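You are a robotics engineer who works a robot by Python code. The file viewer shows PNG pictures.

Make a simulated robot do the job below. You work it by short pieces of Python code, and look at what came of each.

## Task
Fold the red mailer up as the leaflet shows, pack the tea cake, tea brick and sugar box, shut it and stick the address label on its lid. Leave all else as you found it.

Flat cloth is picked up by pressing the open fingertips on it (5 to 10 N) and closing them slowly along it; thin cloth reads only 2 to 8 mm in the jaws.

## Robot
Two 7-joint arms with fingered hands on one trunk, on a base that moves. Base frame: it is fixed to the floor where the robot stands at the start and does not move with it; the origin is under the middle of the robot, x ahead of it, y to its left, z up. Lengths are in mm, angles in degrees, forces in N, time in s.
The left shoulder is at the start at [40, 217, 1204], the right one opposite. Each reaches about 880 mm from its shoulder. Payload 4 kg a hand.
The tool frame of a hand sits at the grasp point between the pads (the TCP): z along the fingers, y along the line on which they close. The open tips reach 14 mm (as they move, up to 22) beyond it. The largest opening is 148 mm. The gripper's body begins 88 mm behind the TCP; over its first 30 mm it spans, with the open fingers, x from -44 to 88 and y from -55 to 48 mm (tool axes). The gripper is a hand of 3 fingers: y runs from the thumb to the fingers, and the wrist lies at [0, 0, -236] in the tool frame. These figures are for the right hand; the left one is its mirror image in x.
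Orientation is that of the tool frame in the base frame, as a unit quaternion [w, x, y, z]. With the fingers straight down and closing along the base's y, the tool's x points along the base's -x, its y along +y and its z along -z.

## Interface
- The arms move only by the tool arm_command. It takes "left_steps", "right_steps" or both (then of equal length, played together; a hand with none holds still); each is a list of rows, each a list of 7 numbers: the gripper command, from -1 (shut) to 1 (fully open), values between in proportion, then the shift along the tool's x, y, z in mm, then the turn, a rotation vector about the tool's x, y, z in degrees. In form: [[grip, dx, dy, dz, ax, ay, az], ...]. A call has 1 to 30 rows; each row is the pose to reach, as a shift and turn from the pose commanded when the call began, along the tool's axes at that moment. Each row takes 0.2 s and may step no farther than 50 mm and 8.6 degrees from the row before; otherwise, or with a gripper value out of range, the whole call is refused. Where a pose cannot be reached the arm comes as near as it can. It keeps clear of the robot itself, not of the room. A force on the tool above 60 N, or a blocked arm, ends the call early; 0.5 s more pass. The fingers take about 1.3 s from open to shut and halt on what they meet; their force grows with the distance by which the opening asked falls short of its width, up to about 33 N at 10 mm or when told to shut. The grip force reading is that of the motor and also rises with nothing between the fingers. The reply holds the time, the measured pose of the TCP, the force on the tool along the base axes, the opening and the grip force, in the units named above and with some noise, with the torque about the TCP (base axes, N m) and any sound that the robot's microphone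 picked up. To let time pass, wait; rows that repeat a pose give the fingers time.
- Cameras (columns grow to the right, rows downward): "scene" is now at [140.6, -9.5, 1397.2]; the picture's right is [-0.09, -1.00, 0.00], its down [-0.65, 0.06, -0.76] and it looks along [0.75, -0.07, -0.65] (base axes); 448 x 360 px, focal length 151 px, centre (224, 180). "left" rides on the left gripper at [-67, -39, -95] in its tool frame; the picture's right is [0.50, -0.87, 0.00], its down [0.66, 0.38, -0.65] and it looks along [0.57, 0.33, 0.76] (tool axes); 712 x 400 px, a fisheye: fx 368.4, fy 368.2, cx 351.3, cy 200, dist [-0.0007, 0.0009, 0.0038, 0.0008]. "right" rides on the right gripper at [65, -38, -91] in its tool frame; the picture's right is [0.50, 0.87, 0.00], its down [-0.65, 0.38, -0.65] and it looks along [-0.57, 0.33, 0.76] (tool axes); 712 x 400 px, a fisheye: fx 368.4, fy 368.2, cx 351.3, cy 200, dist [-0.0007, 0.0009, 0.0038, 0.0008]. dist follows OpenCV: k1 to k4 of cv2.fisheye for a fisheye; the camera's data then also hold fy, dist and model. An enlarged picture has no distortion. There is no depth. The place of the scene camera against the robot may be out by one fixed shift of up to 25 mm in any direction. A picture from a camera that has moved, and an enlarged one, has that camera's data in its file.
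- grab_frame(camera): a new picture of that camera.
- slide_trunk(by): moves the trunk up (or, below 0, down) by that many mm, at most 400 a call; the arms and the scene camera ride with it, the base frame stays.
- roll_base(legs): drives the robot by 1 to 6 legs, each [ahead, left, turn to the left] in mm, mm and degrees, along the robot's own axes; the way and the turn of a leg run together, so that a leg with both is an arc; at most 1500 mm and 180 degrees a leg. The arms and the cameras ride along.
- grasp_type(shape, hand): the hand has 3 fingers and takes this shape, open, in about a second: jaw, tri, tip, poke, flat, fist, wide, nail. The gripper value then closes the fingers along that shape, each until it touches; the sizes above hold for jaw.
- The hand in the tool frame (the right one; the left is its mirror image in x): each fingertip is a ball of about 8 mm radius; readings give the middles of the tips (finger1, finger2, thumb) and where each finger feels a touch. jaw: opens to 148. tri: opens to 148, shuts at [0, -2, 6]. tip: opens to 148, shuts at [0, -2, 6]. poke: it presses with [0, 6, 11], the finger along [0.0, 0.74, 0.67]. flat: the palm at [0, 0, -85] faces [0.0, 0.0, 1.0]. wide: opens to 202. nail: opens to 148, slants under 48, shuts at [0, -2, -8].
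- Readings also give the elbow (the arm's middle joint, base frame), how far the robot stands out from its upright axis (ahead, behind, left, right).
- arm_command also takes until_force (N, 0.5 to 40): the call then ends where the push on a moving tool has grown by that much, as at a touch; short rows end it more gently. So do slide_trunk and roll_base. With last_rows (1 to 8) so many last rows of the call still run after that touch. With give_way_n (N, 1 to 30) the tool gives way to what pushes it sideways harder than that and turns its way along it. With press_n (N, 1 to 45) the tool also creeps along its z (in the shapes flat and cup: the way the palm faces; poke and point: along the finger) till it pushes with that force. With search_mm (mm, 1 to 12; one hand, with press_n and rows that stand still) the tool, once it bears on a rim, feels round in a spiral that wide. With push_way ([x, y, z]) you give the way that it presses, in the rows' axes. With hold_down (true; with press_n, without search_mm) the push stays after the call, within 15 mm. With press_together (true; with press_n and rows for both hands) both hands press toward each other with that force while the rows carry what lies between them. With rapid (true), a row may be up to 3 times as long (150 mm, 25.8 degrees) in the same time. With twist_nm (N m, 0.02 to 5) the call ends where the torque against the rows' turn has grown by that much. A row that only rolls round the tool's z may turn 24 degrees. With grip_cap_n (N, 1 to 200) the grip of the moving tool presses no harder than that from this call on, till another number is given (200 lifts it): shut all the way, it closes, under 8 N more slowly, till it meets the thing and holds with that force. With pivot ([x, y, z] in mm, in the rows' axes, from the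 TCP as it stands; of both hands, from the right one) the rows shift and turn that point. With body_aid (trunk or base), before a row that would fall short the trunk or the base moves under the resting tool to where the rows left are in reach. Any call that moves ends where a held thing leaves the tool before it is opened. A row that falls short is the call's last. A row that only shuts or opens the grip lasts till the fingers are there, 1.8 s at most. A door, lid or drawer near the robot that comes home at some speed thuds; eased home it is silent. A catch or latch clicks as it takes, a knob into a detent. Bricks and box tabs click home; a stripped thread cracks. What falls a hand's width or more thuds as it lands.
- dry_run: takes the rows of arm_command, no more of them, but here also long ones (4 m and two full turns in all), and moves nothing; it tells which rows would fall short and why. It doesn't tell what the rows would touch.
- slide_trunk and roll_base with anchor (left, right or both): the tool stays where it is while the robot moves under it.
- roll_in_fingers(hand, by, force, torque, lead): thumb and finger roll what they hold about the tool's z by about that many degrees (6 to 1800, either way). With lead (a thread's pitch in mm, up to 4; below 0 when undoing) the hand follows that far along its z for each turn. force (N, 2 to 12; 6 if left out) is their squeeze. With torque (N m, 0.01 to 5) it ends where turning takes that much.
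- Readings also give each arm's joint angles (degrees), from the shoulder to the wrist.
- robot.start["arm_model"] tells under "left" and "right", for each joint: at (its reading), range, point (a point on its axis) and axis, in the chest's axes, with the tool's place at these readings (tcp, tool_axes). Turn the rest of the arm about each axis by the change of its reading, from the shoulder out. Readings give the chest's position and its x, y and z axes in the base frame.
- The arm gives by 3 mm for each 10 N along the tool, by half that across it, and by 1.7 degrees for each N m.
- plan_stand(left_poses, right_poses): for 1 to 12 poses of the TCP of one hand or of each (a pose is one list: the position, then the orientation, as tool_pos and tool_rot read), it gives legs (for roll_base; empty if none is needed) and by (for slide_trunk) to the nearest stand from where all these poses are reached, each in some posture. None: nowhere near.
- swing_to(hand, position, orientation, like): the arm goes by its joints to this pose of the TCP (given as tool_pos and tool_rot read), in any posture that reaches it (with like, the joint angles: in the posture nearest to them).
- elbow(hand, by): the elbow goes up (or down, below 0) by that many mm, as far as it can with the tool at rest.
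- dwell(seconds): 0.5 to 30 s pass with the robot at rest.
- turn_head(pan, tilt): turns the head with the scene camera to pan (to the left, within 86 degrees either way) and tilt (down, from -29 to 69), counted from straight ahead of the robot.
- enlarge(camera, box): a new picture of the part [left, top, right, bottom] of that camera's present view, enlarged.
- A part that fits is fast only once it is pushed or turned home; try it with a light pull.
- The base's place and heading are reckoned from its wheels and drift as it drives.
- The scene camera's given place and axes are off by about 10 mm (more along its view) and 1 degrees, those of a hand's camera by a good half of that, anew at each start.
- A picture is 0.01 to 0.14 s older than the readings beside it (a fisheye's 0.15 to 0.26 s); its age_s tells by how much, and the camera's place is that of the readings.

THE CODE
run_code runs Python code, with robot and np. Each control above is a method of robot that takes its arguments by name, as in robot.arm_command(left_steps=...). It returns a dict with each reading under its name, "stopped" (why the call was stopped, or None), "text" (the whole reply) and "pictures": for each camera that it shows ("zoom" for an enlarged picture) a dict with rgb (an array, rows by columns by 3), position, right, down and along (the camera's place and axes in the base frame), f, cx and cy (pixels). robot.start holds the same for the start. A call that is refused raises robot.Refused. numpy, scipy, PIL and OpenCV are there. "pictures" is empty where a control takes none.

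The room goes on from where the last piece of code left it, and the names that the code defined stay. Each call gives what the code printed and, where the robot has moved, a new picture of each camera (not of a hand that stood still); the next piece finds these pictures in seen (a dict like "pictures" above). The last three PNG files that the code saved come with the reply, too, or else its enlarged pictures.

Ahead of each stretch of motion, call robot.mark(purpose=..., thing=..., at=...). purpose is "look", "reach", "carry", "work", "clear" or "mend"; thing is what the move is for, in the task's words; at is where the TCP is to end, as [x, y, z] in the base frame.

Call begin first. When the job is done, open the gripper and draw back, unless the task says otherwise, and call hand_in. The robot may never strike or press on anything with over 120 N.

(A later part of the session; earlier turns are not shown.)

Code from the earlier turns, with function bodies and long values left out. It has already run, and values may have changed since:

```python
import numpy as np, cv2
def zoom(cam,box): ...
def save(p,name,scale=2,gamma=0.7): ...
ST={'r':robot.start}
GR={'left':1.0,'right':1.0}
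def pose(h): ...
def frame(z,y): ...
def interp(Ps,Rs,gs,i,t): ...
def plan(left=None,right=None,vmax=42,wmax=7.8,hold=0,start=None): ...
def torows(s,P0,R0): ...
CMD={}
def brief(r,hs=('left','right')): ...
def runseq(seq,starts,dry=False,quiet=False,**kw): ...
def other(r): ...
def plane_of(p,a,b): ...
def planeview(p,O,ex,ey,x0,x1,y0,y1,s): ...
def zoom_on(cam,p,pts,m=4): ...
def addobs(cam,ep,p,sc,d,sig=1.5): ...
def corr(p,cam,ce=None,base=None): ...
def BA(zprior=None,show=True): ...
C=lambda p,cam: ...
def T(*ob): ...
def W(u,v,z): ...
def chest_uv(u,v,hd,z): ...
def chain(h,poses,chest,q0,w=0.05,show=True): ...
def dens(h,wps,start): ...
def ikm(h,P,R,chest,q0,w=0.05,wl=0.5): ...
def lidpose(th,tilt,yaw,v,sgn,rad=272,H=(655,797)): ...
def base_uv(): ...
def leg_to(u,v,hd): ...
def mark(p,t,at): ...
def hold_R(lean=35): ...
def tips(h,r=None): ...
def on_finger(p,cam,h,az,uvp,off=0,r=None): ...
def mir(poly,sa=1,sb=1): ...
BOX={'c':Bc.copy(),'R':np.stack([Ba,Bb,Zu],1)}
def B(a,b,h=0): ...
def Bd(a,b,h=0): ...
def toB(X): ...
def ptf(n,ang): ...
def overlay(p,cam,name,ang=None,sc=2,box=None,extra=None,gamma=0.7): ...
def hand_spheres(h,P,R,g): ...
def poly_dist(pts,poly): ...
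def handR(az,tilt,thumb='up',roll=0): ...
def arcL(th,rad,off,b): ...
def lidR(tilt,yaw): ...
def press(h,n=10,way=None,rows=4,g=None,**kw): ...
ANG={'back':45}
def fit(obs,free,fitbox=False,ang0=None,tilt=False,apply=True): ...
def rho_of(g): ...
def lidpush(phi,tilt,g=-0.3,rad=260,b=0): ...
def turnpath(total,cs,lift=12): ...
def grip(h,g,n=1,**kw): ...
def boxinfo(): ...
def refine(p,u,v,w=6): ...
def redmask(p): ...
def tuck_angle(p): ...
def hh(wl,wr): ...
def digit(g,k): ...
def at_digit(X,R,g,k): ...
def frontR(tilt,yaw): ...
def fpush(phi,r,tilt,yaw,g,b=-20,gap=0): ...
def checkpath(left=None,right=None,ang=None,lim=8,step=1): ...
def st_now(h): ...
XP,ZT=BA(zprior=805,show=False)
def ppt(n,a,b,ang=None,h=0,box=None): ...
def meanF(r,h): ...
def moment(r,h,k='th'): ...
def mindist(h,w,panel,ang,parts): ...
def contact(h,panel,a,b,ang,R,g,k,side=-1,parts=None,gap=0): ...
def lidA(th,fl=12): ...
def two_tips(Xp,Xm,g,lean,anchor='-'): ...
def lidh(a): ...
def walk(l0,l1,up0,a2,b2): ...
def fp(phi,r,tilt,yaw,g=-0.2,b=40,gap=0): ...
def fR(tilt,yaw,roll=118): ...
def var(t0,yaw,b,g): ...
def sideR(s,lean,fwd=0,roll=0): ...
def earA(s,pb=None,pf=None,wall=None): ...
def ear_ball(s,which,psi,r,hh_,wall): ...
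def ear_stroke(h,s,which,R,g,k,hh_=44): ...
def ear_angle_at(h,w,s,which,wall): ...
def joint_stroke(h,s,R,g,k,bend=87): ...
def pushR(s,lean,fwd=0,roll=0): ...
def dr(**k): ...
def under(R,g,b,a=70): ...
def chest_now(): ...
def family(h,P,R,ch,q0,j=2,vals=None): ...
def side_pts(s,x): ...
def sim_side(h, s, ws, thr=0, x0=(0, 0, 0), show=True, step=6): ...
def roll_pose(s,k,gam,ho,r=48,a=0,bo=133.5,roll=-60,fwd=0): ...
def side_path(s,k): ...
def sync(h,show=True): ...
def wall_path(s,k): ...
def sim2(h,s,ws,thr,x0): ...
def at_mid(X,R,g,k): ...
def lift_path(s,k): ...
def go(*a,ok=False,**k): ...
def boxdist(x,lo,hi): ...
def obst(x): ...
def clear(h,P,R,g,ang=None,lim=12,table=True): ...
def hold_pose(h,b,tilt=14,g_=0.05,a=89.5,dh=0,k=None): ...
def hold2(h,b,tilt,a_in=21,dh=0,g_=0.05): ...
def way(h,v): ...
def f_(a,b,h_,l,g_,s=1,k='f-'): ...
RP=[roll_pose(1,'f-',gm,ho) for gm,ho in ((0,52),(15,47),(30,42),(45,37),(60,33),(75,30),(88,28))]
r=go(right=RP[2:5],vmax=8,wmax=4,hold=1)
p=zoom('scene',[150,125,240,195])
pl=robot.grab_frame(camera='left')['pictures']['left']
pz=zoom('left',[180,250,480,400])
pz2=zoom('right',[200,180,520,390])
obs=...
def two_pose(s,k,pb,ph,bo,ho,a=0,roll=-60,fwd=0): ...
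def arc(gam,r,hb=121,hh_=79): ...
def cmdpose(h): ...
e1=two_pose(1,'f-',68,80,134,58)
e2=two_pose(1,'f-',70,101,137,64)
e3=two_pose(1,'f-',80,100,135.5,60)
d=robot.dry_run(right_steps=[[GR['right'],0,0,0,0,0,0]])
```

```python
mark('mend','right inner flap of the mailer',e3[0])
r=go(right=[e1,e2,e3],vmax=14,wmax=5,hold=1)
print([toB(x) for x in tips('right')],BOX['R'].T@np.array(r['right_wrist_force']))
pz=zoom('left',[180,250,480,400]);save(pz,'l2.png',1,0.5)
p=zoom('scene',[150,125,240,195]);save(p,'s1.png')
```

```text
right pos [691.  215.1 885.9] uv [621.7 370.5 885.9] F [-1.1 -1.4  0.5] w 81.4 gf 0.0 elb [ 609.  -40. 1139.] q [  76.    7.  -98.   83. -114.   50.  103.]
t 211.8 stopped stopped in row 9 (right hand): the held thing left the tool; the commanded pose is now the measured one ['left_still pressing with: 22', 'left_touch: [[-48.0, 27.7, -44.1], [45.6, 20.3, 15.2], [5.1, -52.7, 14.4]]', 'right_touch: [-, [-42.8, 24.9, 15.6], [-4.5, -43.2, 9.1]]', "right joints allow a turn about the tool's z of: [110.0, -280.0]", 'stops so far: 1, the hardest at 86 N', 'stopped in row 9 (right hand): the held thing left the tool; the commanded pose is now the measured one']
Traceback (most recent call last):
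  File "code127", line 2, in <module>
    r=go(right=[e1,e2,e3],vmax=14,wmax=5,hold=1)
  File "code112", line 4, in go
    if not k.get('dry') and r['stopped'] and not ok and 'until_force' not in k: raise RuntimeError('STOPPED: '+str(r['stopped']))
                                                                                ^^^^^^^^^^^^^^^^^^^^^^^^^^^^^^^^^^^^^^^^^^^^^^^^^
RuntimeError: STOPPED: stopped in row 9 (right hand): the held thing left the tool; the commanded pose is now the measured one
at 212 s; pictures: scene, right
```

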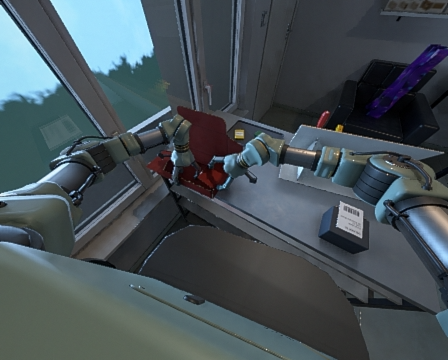

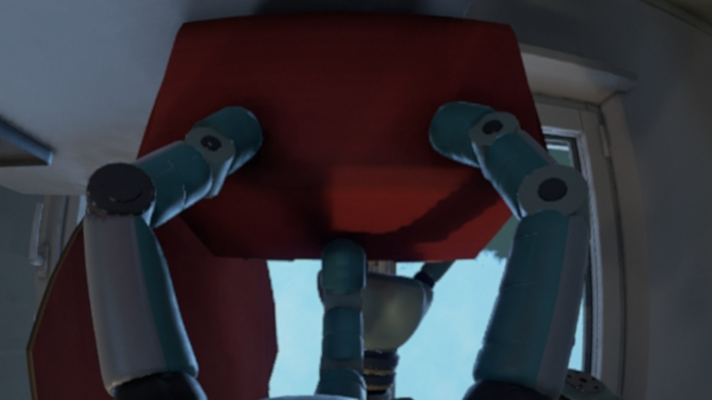

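```python
r=ST['r'];print([toB(x) for x in tips('right')],BOX['R'].T@np.array(r['right_wrist_force']),GR)
pz=zoom('left',[180,250,480,400]);save(pz,'l2.png',1,0.5)
p=zoom('scene',[150,125,240,195]);save(p,'s1.png')
```

```text
[array([ 46.5, 137.6,  61.9]), array([ -0.9,  79.1, 105.4]), array([-39. , 135. ,  63.3])] [0.9 1.5 0.5] {'left': 0.1, 'right': np.float64(0.01643878713070368)}
at 212 s; pictures: l2.png, s1.png
```

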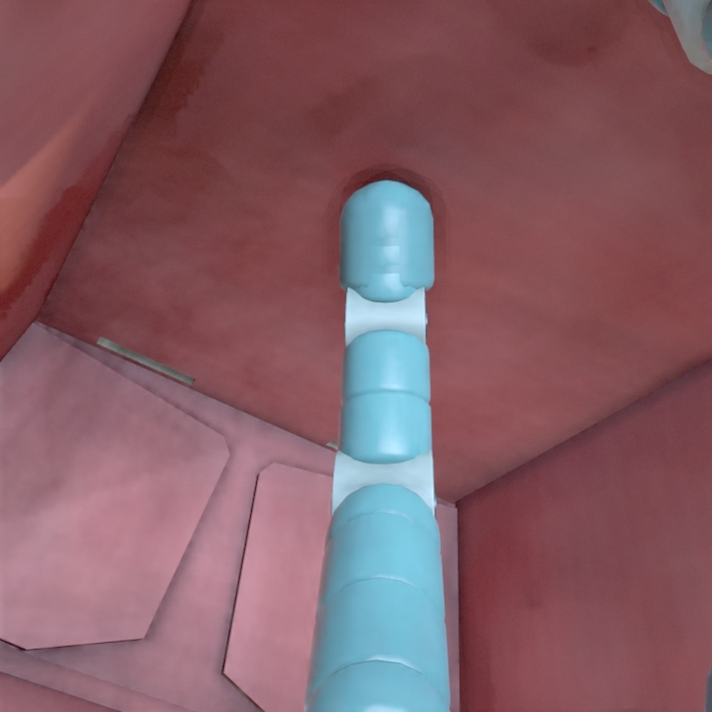

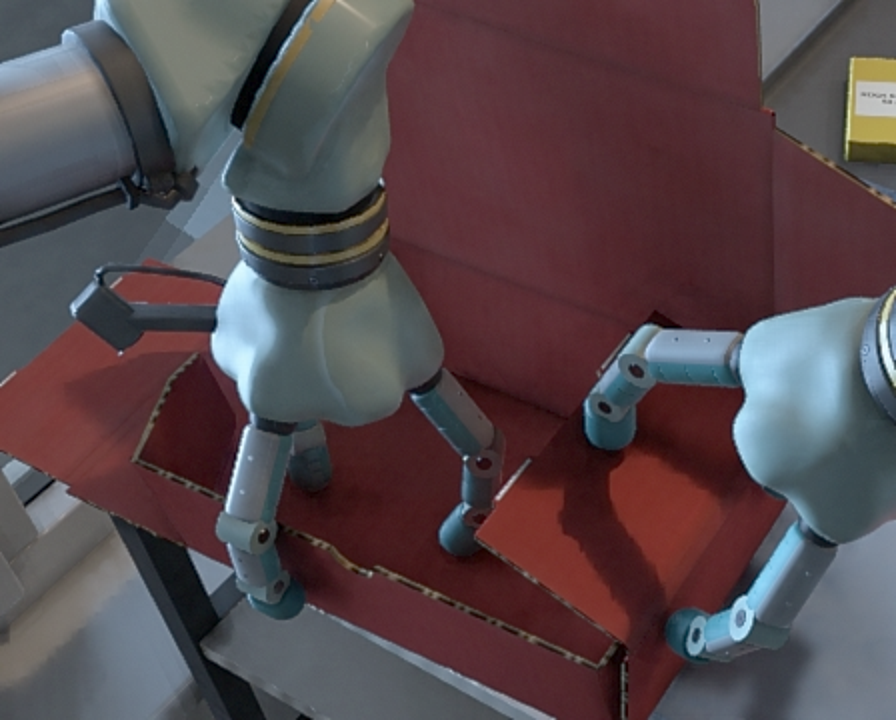

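```python
sync('right')
def roll2(s,k,bo=135):
    L=[(-10,45,60,123,80),(5,43,55,123,80),(20,42,50,122,79),(35,42,44,121,78),(50,43,39,120,77),(65,44,35,119,76),(78,45,32,118,76),(88,46,30,117,76)]
    return [two_pose(s,k,*arc(gm,r_,hb,hh_),bo-(0 if gm<40 else 1.5*(gm-40)/48),ho) for gm,r_,ho,hb,hh_ in L]
R2=roll2(1,'f-');print([np.round(toB(w[0]+w[1]@digit(w[2],'f-'))[1:]).tolist() for w in R2],[round(w[2],2) for w in R2])
t=dr(right=R2);print(t)
mark('work','right inner flap of the mailer',R2[-1][0])
r=go(right=R2[:4],vmax=8,wmax=4,until_force=12)
print([toB(x) for x in tips('right')],BOX['R'].T@np.array(r['right_wrist_force']))
pz=zoom('left',[180,250,480,400]);save(pz,'l2.png',1,0.5)
p=zoom('scene',[150,125,240,195]);save(p,'s1.png')
```

```text
sync right [ 0. -0. -0.]
[[80.0, 98.0], [79.0, 87.0], [79.0, 74.0], [81.0, 62.0], [84.0, 51.0], [91.0, 41.0], [98.0, 34.0], [105.0, 30.0]] [np.float64(-0.02), np.float64(-0.06), np.float64(-0.12), np.float64(-0.18), np.float64(-0.29), np.float64(-0.43), np.float64(-0.58), np.float64(-0.7)]
every row is in reach
right pos [691.  216.1 860. ] uv [621.5 371.4 860. ] F [-0.5  0.4  1.4] w 75.7 gf 0.1 elb [ 597.   30. 1165.] q [  81.   -4. -105.   70. -110.   64.   97.]
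t 214.6 stopped None ['left_still pressing with: 22', 'left_touch: [[-48.1, 28.9, -44.5], [44.8, 21.6, 14.5], [5.0, -53.0, 14.3]]', 'right_touch: [-, [-36.1, 21.2, 10.5], -]', "right joints allow a turn about the tool's z of: [80.0, -270.0]", 'stops so far: 1, the hardest at 86 N']
[array([ 39.5, 139.9,  42.2]), array([-0.4, 74. , 65.2]), array([-39.3, 138.3,  44.3])] [ 0.6 -0.3  1.4]
at 217 s; pictures: scene, right, l2.png, s1.png
```

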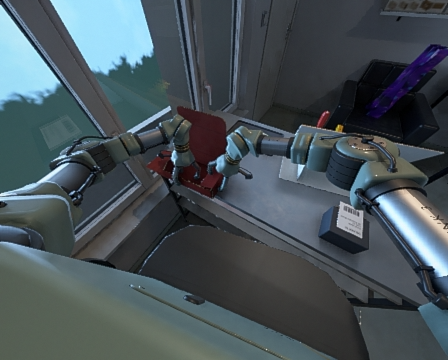

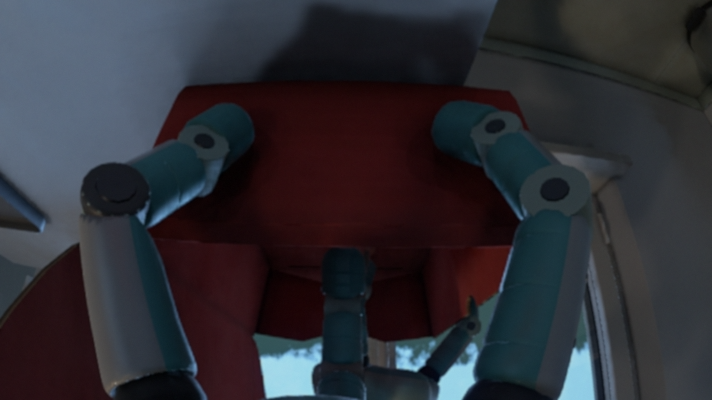

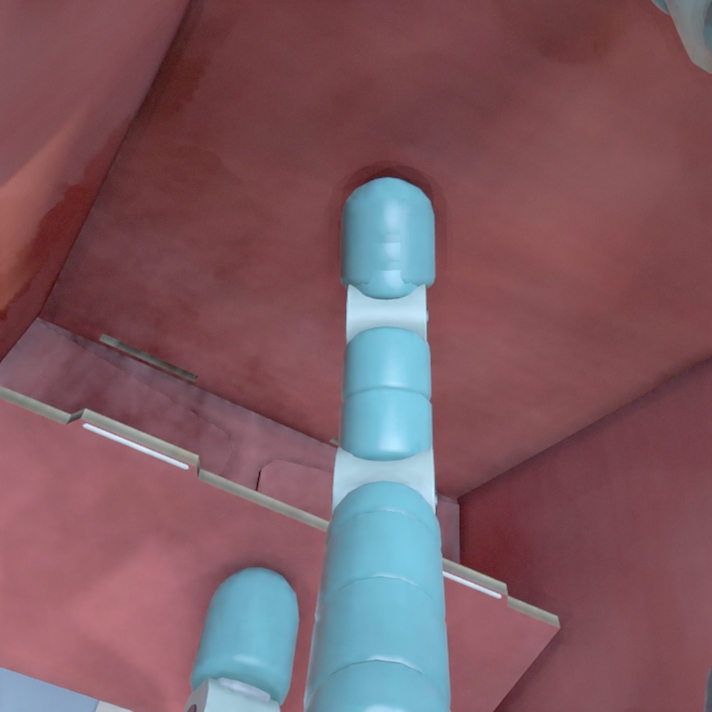

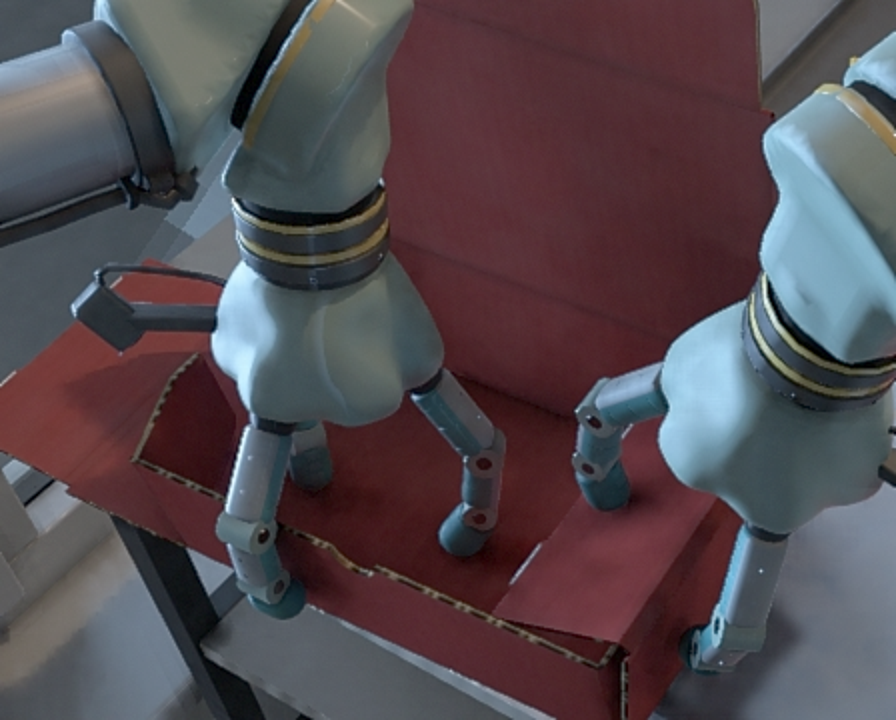

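```python
r=go(right=R2[4:],vmax=12,wmax=5,hold=2,until_force=15)
print([toB(x) for x in tips('right')],BOX['R'].T@np.array(r['right_wrist_force']))
print([l for l in r['text'].split('\n') if 'sound' in l or 'click' in l or 'hear' in l])
pz=zoom('left',[180,250,480,400]);save(pz,'l2.png',1,0.5)
p=zoom('scene',[150,125,240,195]);save(p,'s1.png')
```

```text
right pos [691.5 211.  838.9] uv [623.1 366.6 838.9] F [-0.3  0.7  0.5] w 32.5 gf 8.1 elb [ 552.  109. 1173.] q [  82.  -19. -114.   49. -105.   81.   84.]
t 221.0 stopped None ['left_mean force: [-2.47, -1.81, 23.93]', 'left_still pressing with: 22', 'left_touch: [[-47.8, 28.2, -44.0], [45.9, 21.2, 14.9], [4.7, -53.3, 13.9]]', 'right_mean force: [0.26, 1.37, 0.54]', 'right_touch: [[4.1, 7.9, 3.1], [-29.5, 17.0, 8.4], [-5.5, -10.4, 3.7]]', "right joints allow a turn about the tool's z of: [90.0, -250.0]", 'stops so far: 1, the hardest at 86 N']
[array([  8.1, 132.3,  31.5]), array([-0.5, 84.8, 29.7]), array([-14.2, 131.9,  30.5])] [ 0.4 -0.6  0.5]
[]
at 222 s; pictures: scene, right, l2.png, s1.png
```

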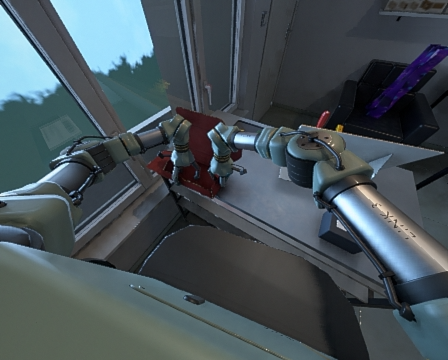

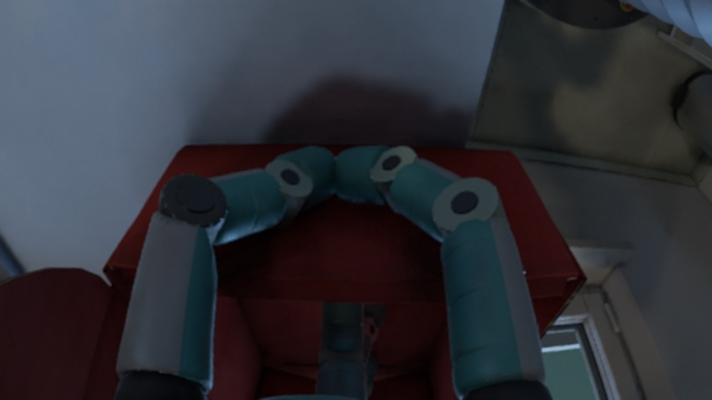

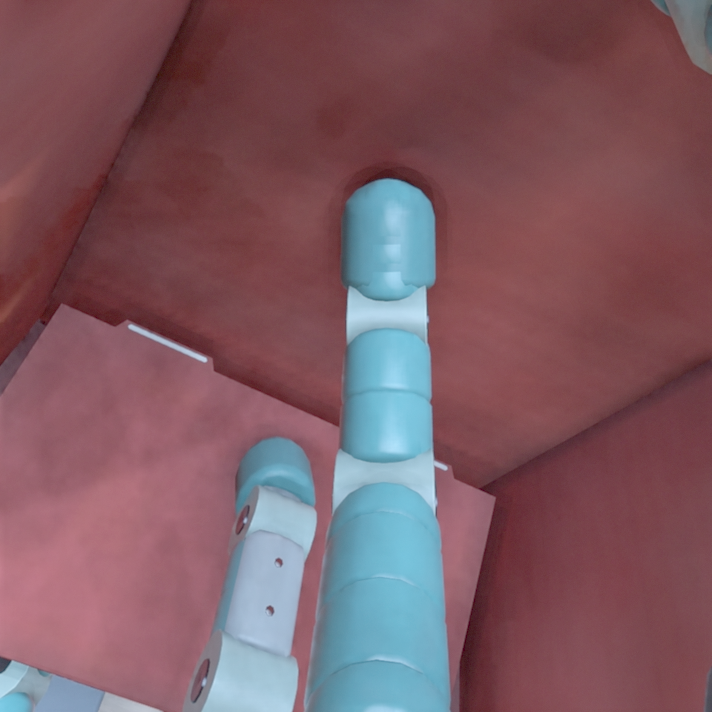

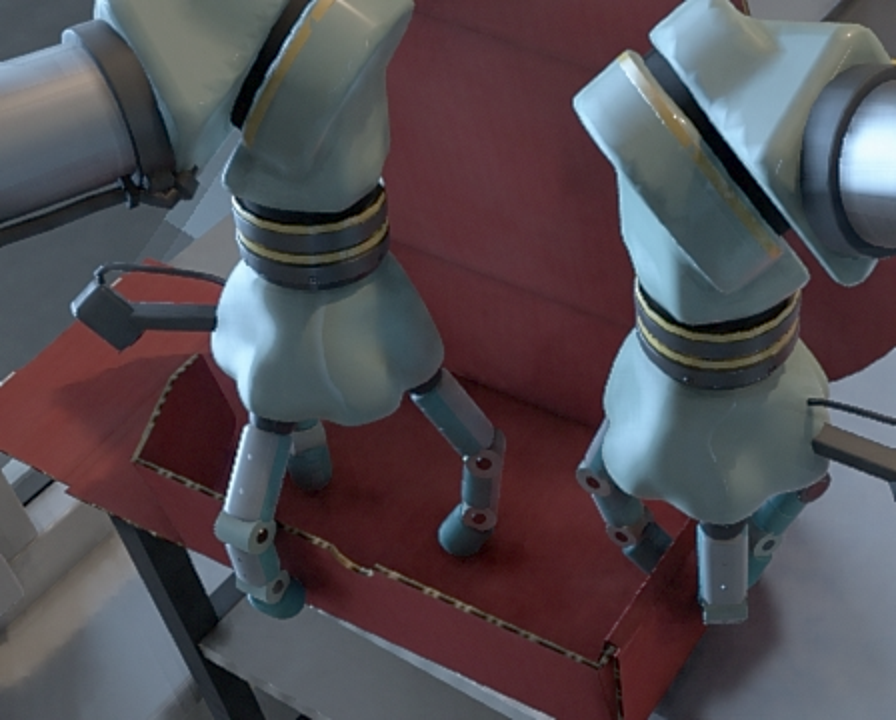

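```python
pr=seen['right']
obs=[(pz,'left',1,[('innerP',73,278,62,304),('innerP',-73,278,496,497)]),
     (p,'scene',2,[('front',152.3,-121,135,461),('front',152.3,121,597,665),('sideP',79,198.5,617,655),('spineP',75.5,204,604,648)]),
     (pr,'right',1,[('sideP',-79,122.5,184,147),('sideP',79,122.5,512,152),('sideP',-79,198.5,104,271),('sideP',79,198.5,586,281)])]
ang,box=fit(obs,['front','sideP','spineP','innerP'],fitbox=False,ang0=dict(ANG,bearP=90,fearP=90,sideP=89,spineP=60,innerP=90))
print(toB(ppt('innerP',0,278)),toB(ppt('innerP',0,204)))
overlay(pz,'left','l1o.png',sc=1.5,gamma=0.5)
z3=zoom('scene',[205,175,220,190]);save(z3,'s2.png',2,0.6)
z4=zoom('right',[480,220,640,360]);save(z4,'r2.png',1.3,0.45)
```

```text
{'front': 83.4, 'sideP': 89.3, 'spineP': 107.2, 'innerP': 49.2} box [] res [-0.1 -0.5 -0.  -0.1 -2.  -1.   2.1  0.6 -0.3 -1.3  2.2 -2.3 -2.4 -0.5 -2.2 -0.9  1.1 -1.4 -5.3 -1.3]
[ 0.  87.2  6.9] [ -0.  117.4  74. ]
at 222 s; pictures: l1o.png, s2.png, r2.png
```

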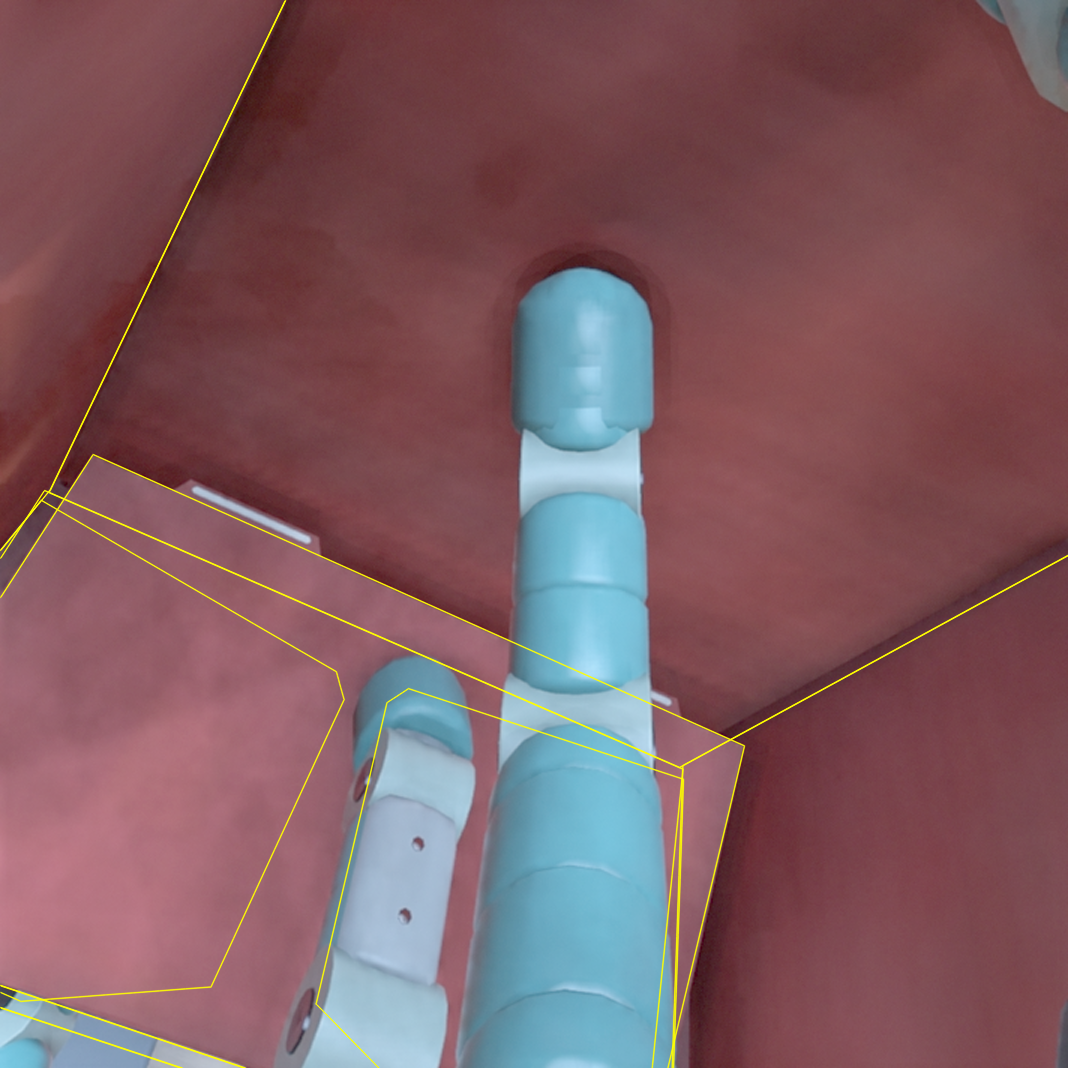

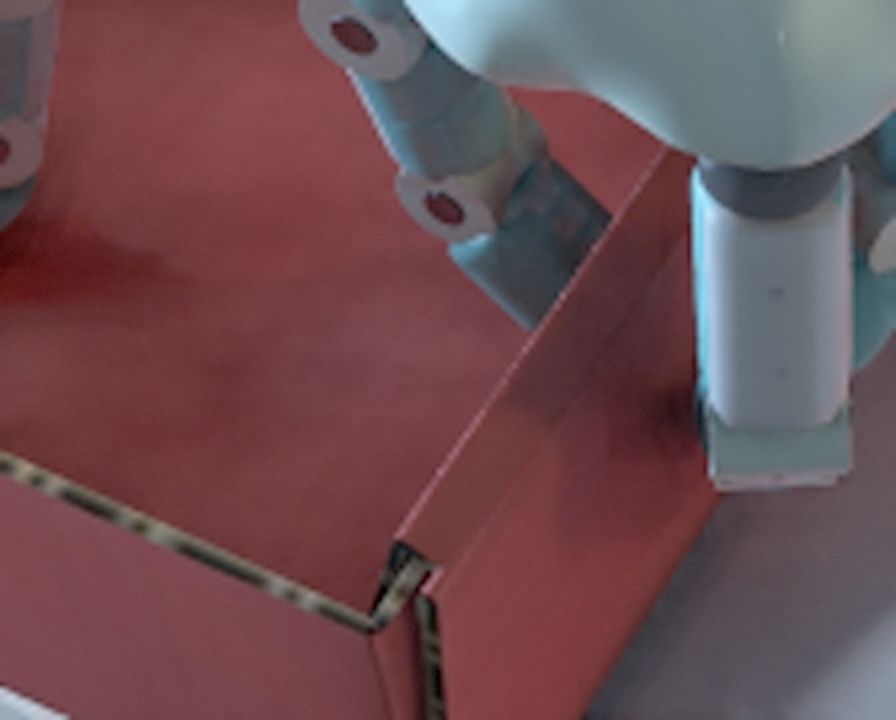

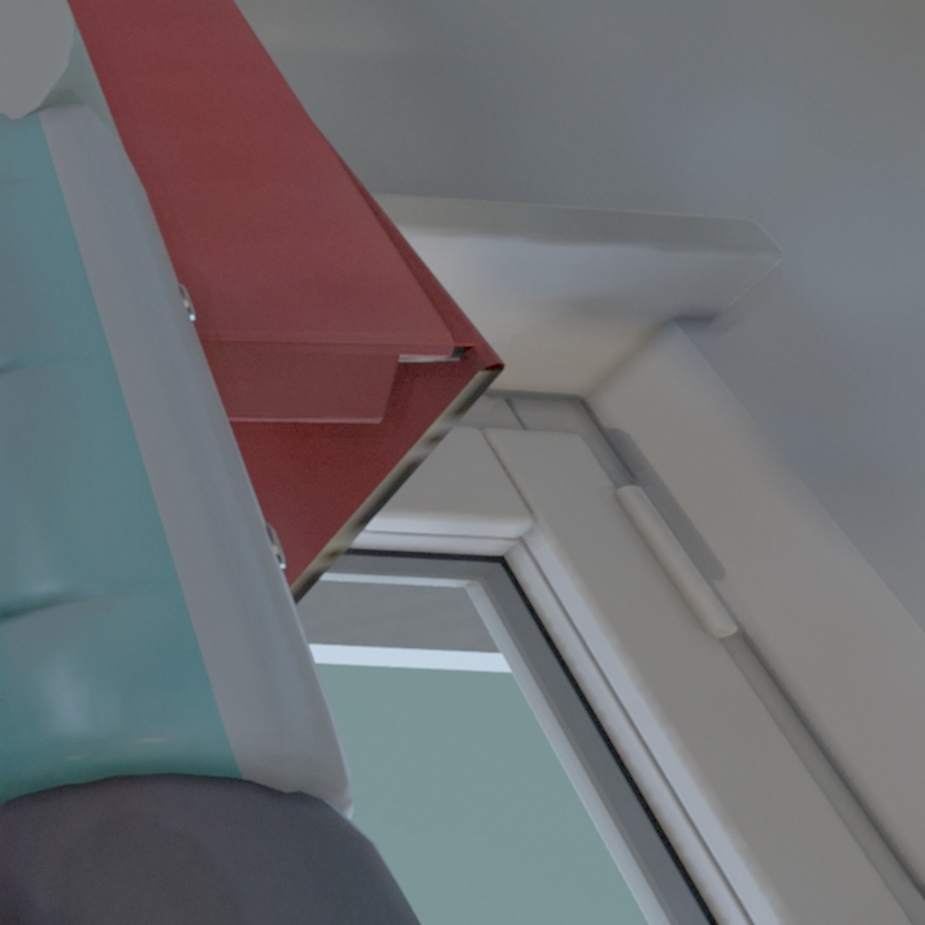

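```python
r=grip('right',-1,n=3,grip_cap_n=25)
print([toB(x) for x in tips('right')],BOX['R'].T@np.array(r['right_wrist_force']))
pz=zoom('left',[180,250,480,400]);save(pz,'l2.png',1,0.5)
z3=zoom('scene',[195,165,225,190]);save(z3,'s2.png',2,0.6)
```

```text
right pos [691.1 209.4 836.8] uv [623.1 364.9 836.8] F [-0.1 -4.9  0.1] w 15.0 gf 25.3 elb [ 552.  109. 1173.] q [  82.  -19. -114.   49. -105.   81.   83.]
t 223.3 stopped None ['left_mean force: [-2.37, -1.23, 23.87]', 'left_still pressing with: 22', 'left_touch: [-, [46.3, 21.9, 14.7], [5.0, -52.7, 13.7]]', 'right_mean force: [-0.81, -4.1, 0.06]', 'right_touch: [-, [-11.8, 7.1, 3.0], -]', "right joints allow a turn about the tool's z of: [90.0, -250.0]", 'stops so far: 1, the hardest at 86 N']
[array([  3.5, 129.7,  29.8]), array([ -1.3, 106.2,  30. ]), array([ -7. , 129.6,  30. ])] [-0.6  4.9  0.1]
at 223 s; pictures: scene, right, l2.png, s2.png
```

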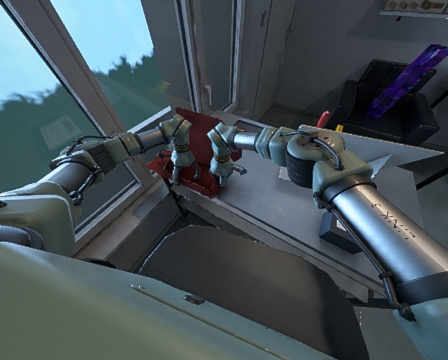

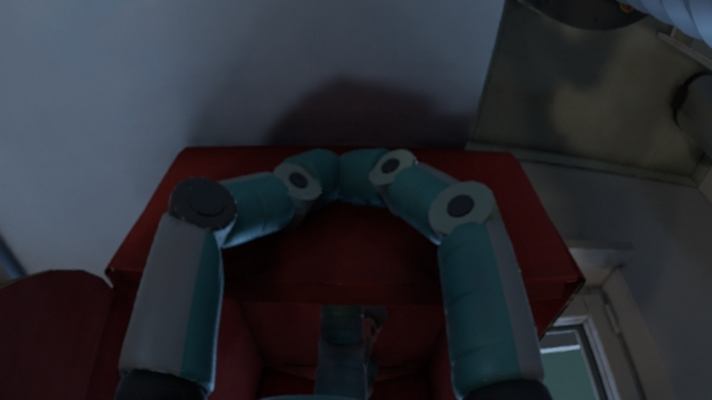

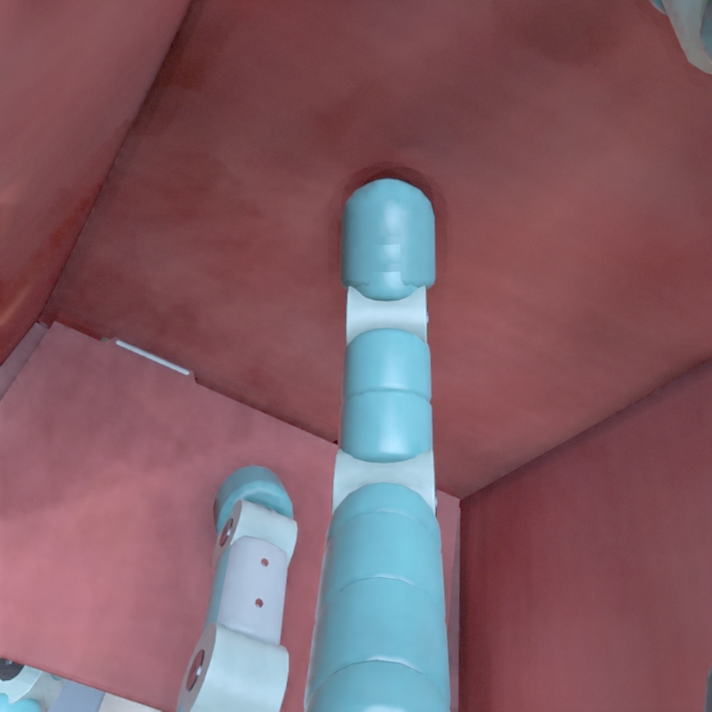

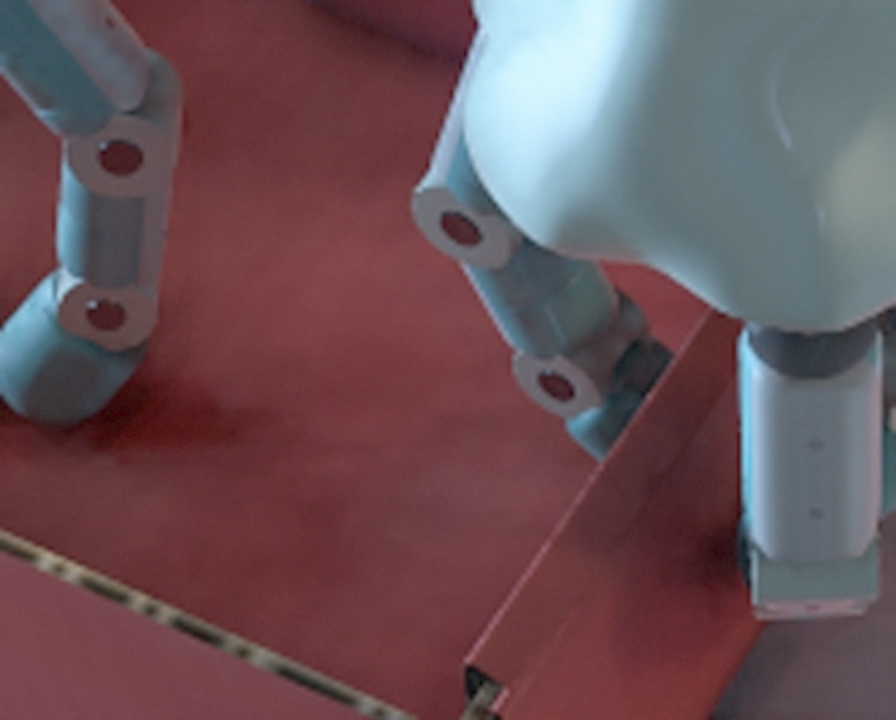

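```python
print(ST['r']['text'])
z1=zoom('left',[195,295,285,345]);save(z1,'l2.png',1.3,0.5)
z4=zoom('right',[520,240,610,330]);save(z4,'r2.png',1.2,0.45)
z3=zoom('scene',[203,180,218,195]);save(z3,'s2.png',2,0.6)
```

```text
clock: 223.3
left_tool_pos: [675.5, 387.1, 822.3]
left_tool_rot: [0.02, 0.939, -0.332, -0.09]
left_wrist_force: [-2.0, -1.5, 22.6]
left_mean force: [-2.37, -1.23, 23.87]
left_still pressing with: 22
left_wrist_torque: [-0.32, -0.55, -0.05]
left_width: 81.7
left_gripper_force: 0.0
left_shape: jaw
left_fingertips: [[-43.0, 24.2, 5.5], [41.8, 23.9, 5.8], [0.5, -49.8, 6.4]]
left_touch: [-, [46.3, 21.9, 14.7], [5.0, -52.7, 13.7]]
left_joint angles: [56.2, 45.7, -65.6, 82.1, -147.4, 117.1, 44.2]
left_elbow: [467.1, 507.8, 1087.7]
right_tool_pos: [691.1, 209.4, 836.8]
right_tool_rot: [0.004, -0.435, 0.9, 0.002]
right_wrist_force: [-0.1, -4.9, 0.1]
right_mean force: [-0.81, -4.1, 0.06]
right_wrist_torque: [-0.11, 0.01, 0.02]
right_width: 15.0
right_gripper_force: 25.3
right_shape: jaw
right_fingertips: [[5.3, 2.5, 2.7], [-17.4, 10.0, 2.7], [0.0, -6.6, 2.6]]
right_touch: [-, [-11.8, 7.1, 3.0], -]
right_joint angles: [81.9, -19.1, -113.9, 48.8, -105.0, 81.0, 83.2]
right_elbow: [562.0, -22.5, 1172.9]
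right joints allow a turn about the tool's z of: [90.0, -250.0]
trunk travel left (down, up): [-401.0, 105.0]
robot x, y, heading: [190.1, 46.3, -0.1]
stands out: [574.0, 276.0, 536.0, 287.0]
chest position: [193.4, 49.3, 1229.6]
chest axes: [[1.0, -0.0032, -0.002], [0.0032, 1.0, 0.0], [0.002, 0.0, 1.0]]
head pan, tilt: [17.9, 52.1]
stops so far: 1, the hardest at 86 N
at 223 s; pictures: l2.png, r2.png, s2.png
```

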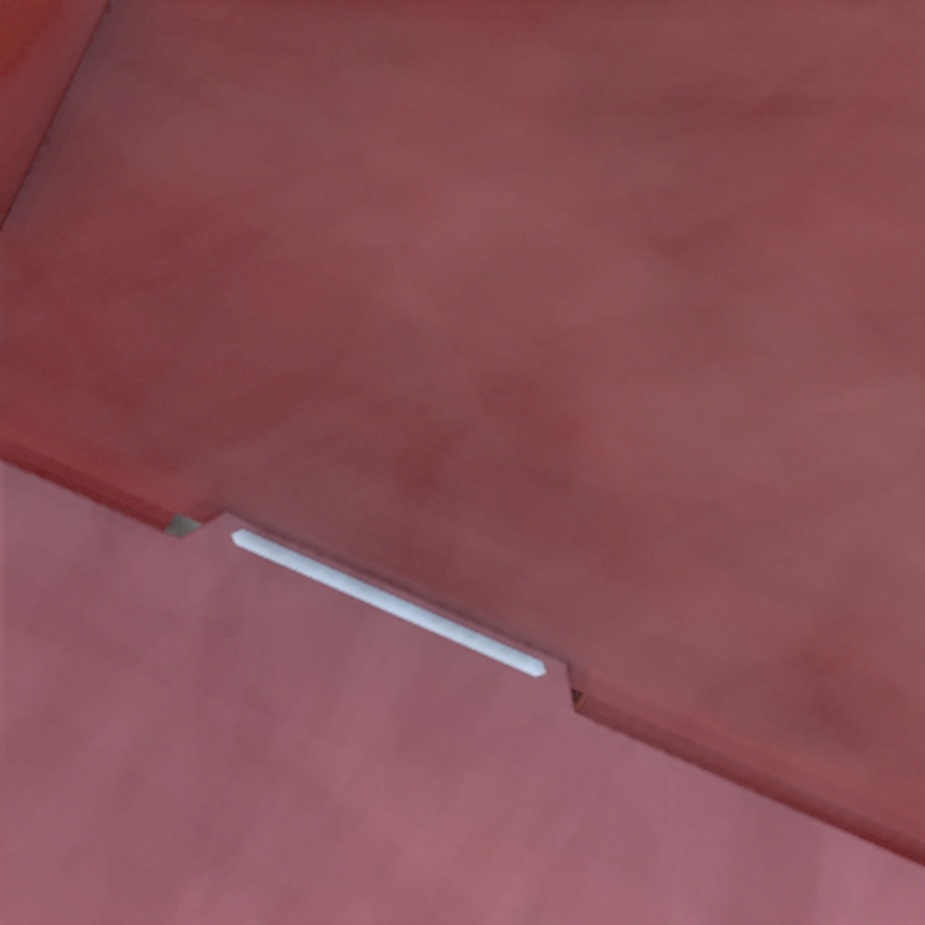

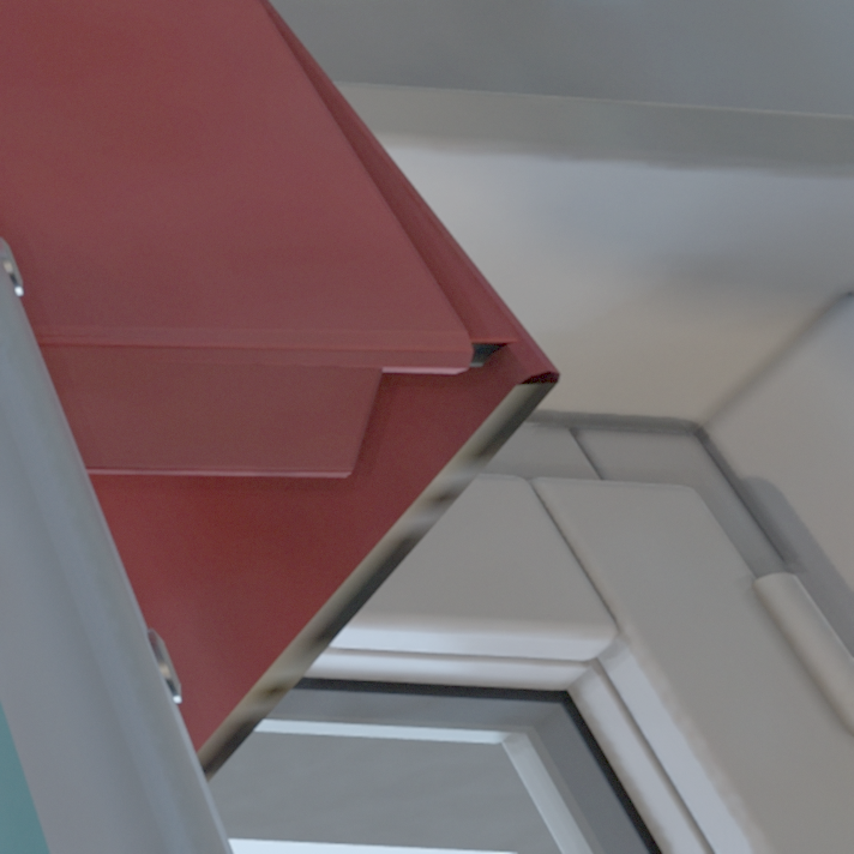

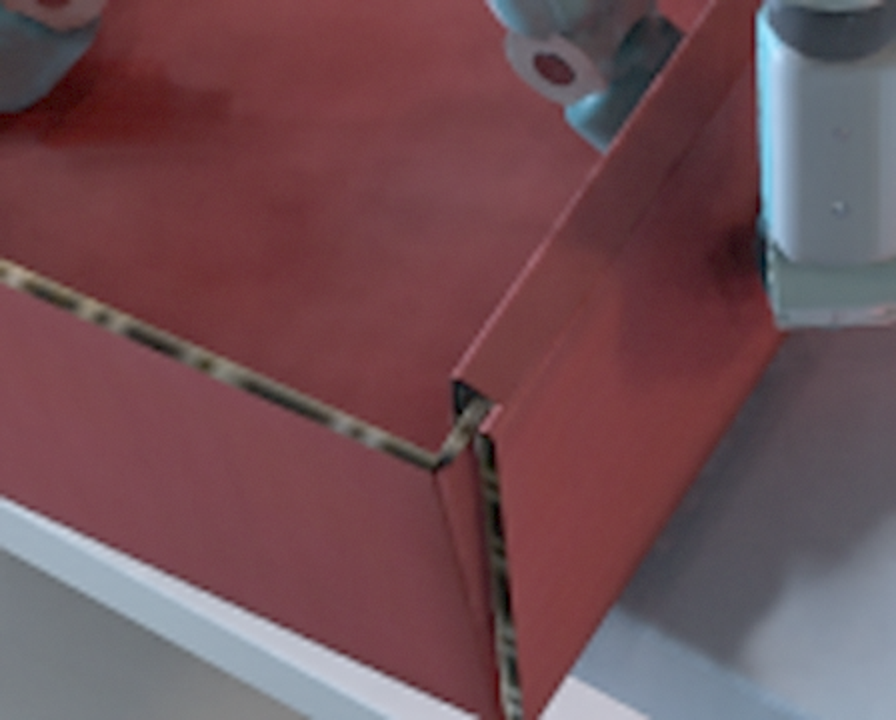

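```python
P,R=cmdpose('right')
r=go(right=[(P+Bd(0,3.5,0),R,-1)],vmax=2,hold=3,grip_cap_n=200)
print([toB(x) for x in tips('right')],BOX['R'].T@np.array(r['right_wrist_force']))
z1=zoom('left',[195,295,285,345]);save(z1,'l2.png',1,0.5)
```

```text
right pos [690.5 208.  839.1] uv [622.9 363.4 839.1] F [ 2.4  3.9 -0.4] w 14.2 gf 32.7 elb [ 555.  103. 1174.] q [  82.  -18. -114.   50. -105.   81.   84.]
t 224.8 stopped None ['left_mean force: [-2.82, -2.12, 24.62]', 'left_still pressing with: 22', 'left_touch: [-, [45.9, 21.1, 15.7], [4.7, -53.0, 14.0]]', 'right_mean force: [1.81, 2.11, 0.16]', 'right_touch: [-, [-11.9, 7.4, 1.9], -]', "right joints allow a turn about the tool's z of: [90.0, -250.0]", 'stops so far: 1, the hardest at 86 N']
[array([  3.1, 130. ,  32.4]), array([ -0.9, 109.6,  33.2]), array([ -5.6, 129.9,  32.4])] [-1.8 -4.2 -0.4]
at 225 s; pictures: scene, l2.png
```

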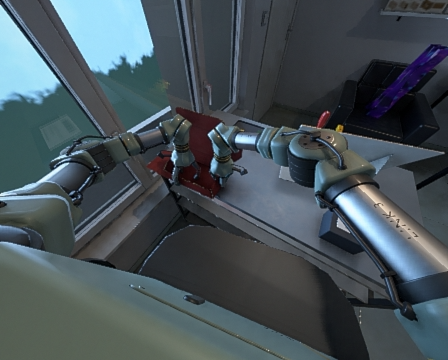

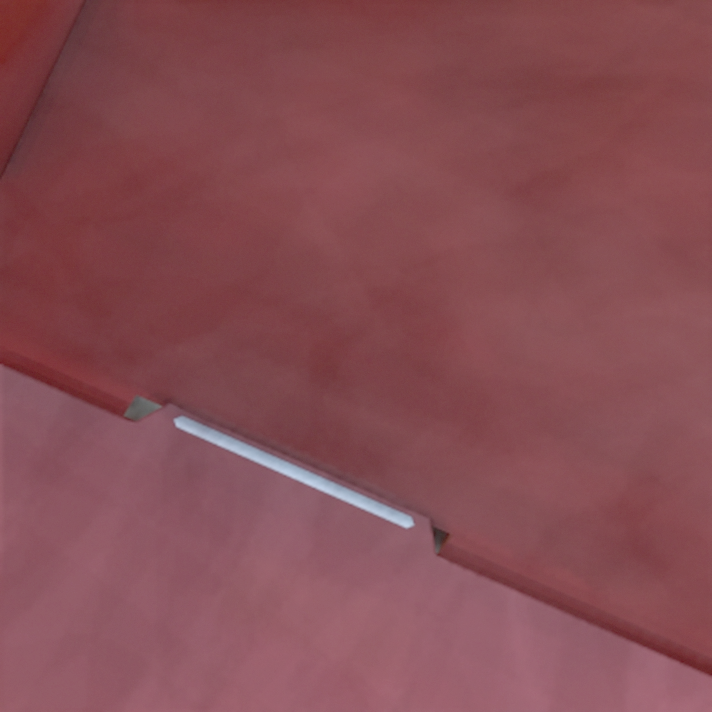

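```python
P,R=cmdpose('right')
r=go(right=[(P+Bd(0,4,-3),R,-1)],vmax=2,hold=3)
print([toB(x) for x in tips('right')],BOX['R'].T@np.array(r['right_wrist_force']))
z1=zoom('left',[195,295,285,345]);save(z1,'l2.png',1,0.5)
z3=zoom('scene',[203,180,218,195]);save(z3,'s2.png',1.5,0.6)
```

```text
right pos [690.1 208.2 838.5] uv [622.4 363.5 838.5] F [3.1 7.3 1.5] w 14.3 gf 33.3 elb [ 555.  101. 1172.] q [  82.  -18. -114.   51. -105.   80.   84.]
t 226.2 stopped None ['left_mean force: [-2.5, -2.55, 24.71]', 'left_still pressing with: 22', 'left_touch: [-, [45.6, 20.6, 14.2], [5.4, -53.6, 14.0]]', 'right_mean force: [2.97, 7.92, 1.64]', 'right_touch: [-, [-14.1, 6.0, 1.7], -]', "right joints allow a turn about the tool's z of: [90.0, -250.0]", 'stops so far: 1, the hardest at 86 N']
[array([  3.7, 128.8,  32.6]), array([ -0. , 108.5,  32.9]), array([ -5.2, 129.8,  31.8])] [-2.  -7.7  1.5]
at 226 s; pictures: scene, l2.png, s2.png
```

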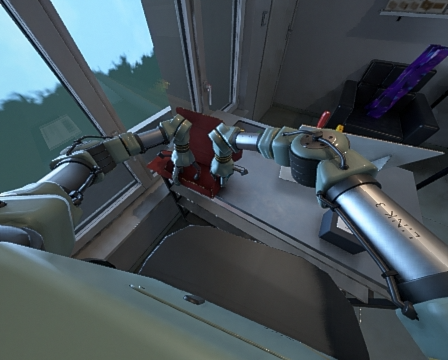

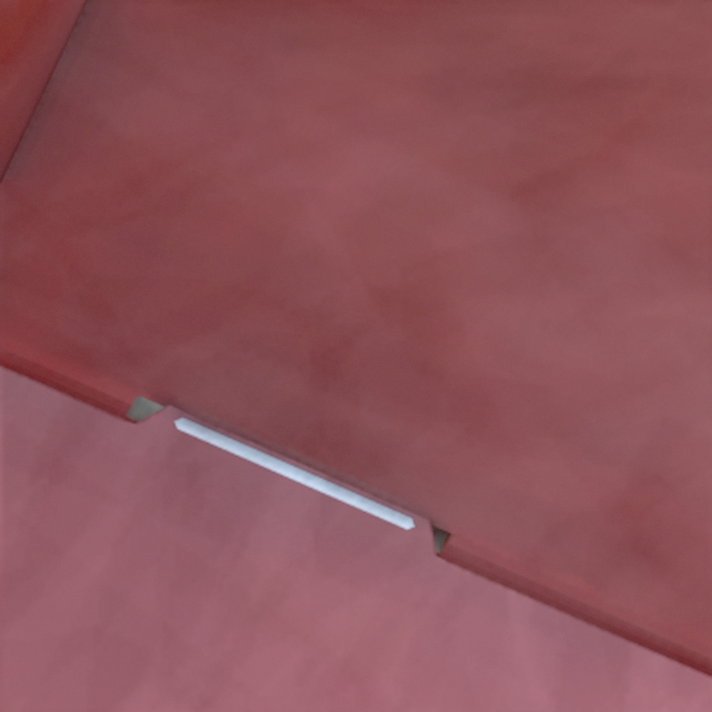

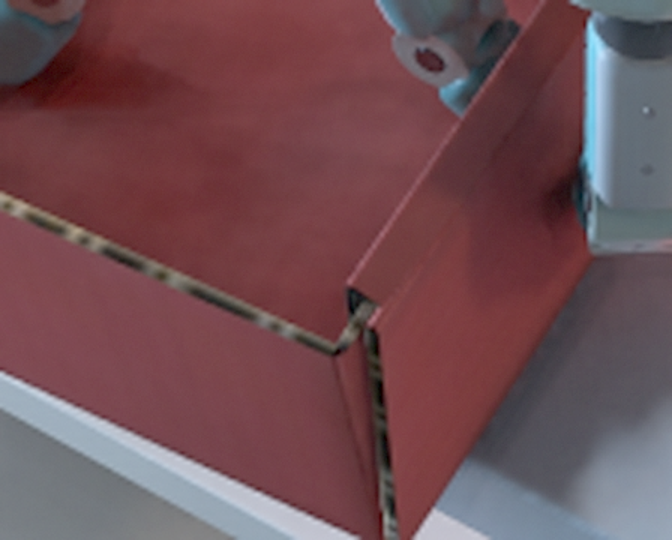

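```python
P,R=cmdpose('right');print(toB(P))
R0=pushR(1,0,0)
wa=(B(0,123,34),R0,-0.62);wb=(B(0,123,18),R0,-0.62)
print(clear('right',*wb,lim=6),dr(right=[wa,wb]))
mark('work','right inner flap of the mailer',wb[0])
r=go(right=[wa,wa,wb],vmax=8,hold=1,ok=True)
print([toB(x) for x in tips('right')],BOX['R'].T@np.array(r['right_wrist_force']))
if not r['stopped']:
    r=grip('right',-1,n=3)
    print([toB(x) for x in tips('right')],BOX['R'].T@np.array(r['right_wrist_force']))
z1=zoom('left',[195,295,285,345]);save(z1,'l2.png',1,0.5)
z3=zoom('scene',[203,180,218,195]);save(z3,'s2.png',1.5,0.6)
```

```text
[ -0.  131.6  33.1]
['base+:f2tip=4', 'tuck+:wrist=4', 'fearP-:f1tip=3', 'bearP-:thtip=3', 'sideP-:f1tip=1', 'sideP-:thtip=1', 'innerP-:f22=-9'] every row is in reach
right pos [691.7 212.6 821. ] uv [623.  368.2 821. ] F [-1.   1.4  0.8] w 28.6 gf 0.0 elb [ 544.  115. 1158.] q [  79.  -21. -115.   44. -105.   80.   81.]
t 228.0 stopped None ['left_still pressing with: 22', 'left_touch: [-, [46.9, 21.7, 14.4], [5.0, -53.5, 14.4]]', 'right_touch: [-, [-14.3, 8.2, 7.0], -]', "right joints allow a turn about the tool's z of: [90.0, -250.0]", 'stops so far: 1, the hardest at 86 N']
[array([ 17.8, 134. ,  11. ]), array([ -1.7, 100.4,  10.7]), array([-20.7, 133.3,  10.7])] [ 1.2 -1.2  0.8]
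right pos [691.6 209.8 820. ] uv [623.5 365.5 820. ] F [ 1.2 -3.9  0.1] w 8.5 gf 33.1 elb [ 543.  116. 1158.] q [  79.  -21. -115.   44. -105.   81.   81.]
t 229.5 stopped None ['left_mean force: [-2.6, -1.69, 24.12]', 'left_still pressing with: 22', 'left_touch: [-, [45.7, 20.6, 15.2], [5.4, -53.2, 14.7]]', 'right_mean force: [0.18, -1.59, 0.42]', 'right_touch: [-, [-9.2, 5.3, 3.1], -]', "right joints allow a turn about the tool's z of: [90.0, -250.0]", 'stops so far: 1, the hardest at 86 N']
[array([  2.7, 129.7,  12.2]), array([ -0.7, 110.6,  12.2]), array([ -6.9, 129.1,  10.6])] [-1.8  3.7  0.1]
at 230 s; pictures: scene, right, l2.png, s2.png
```

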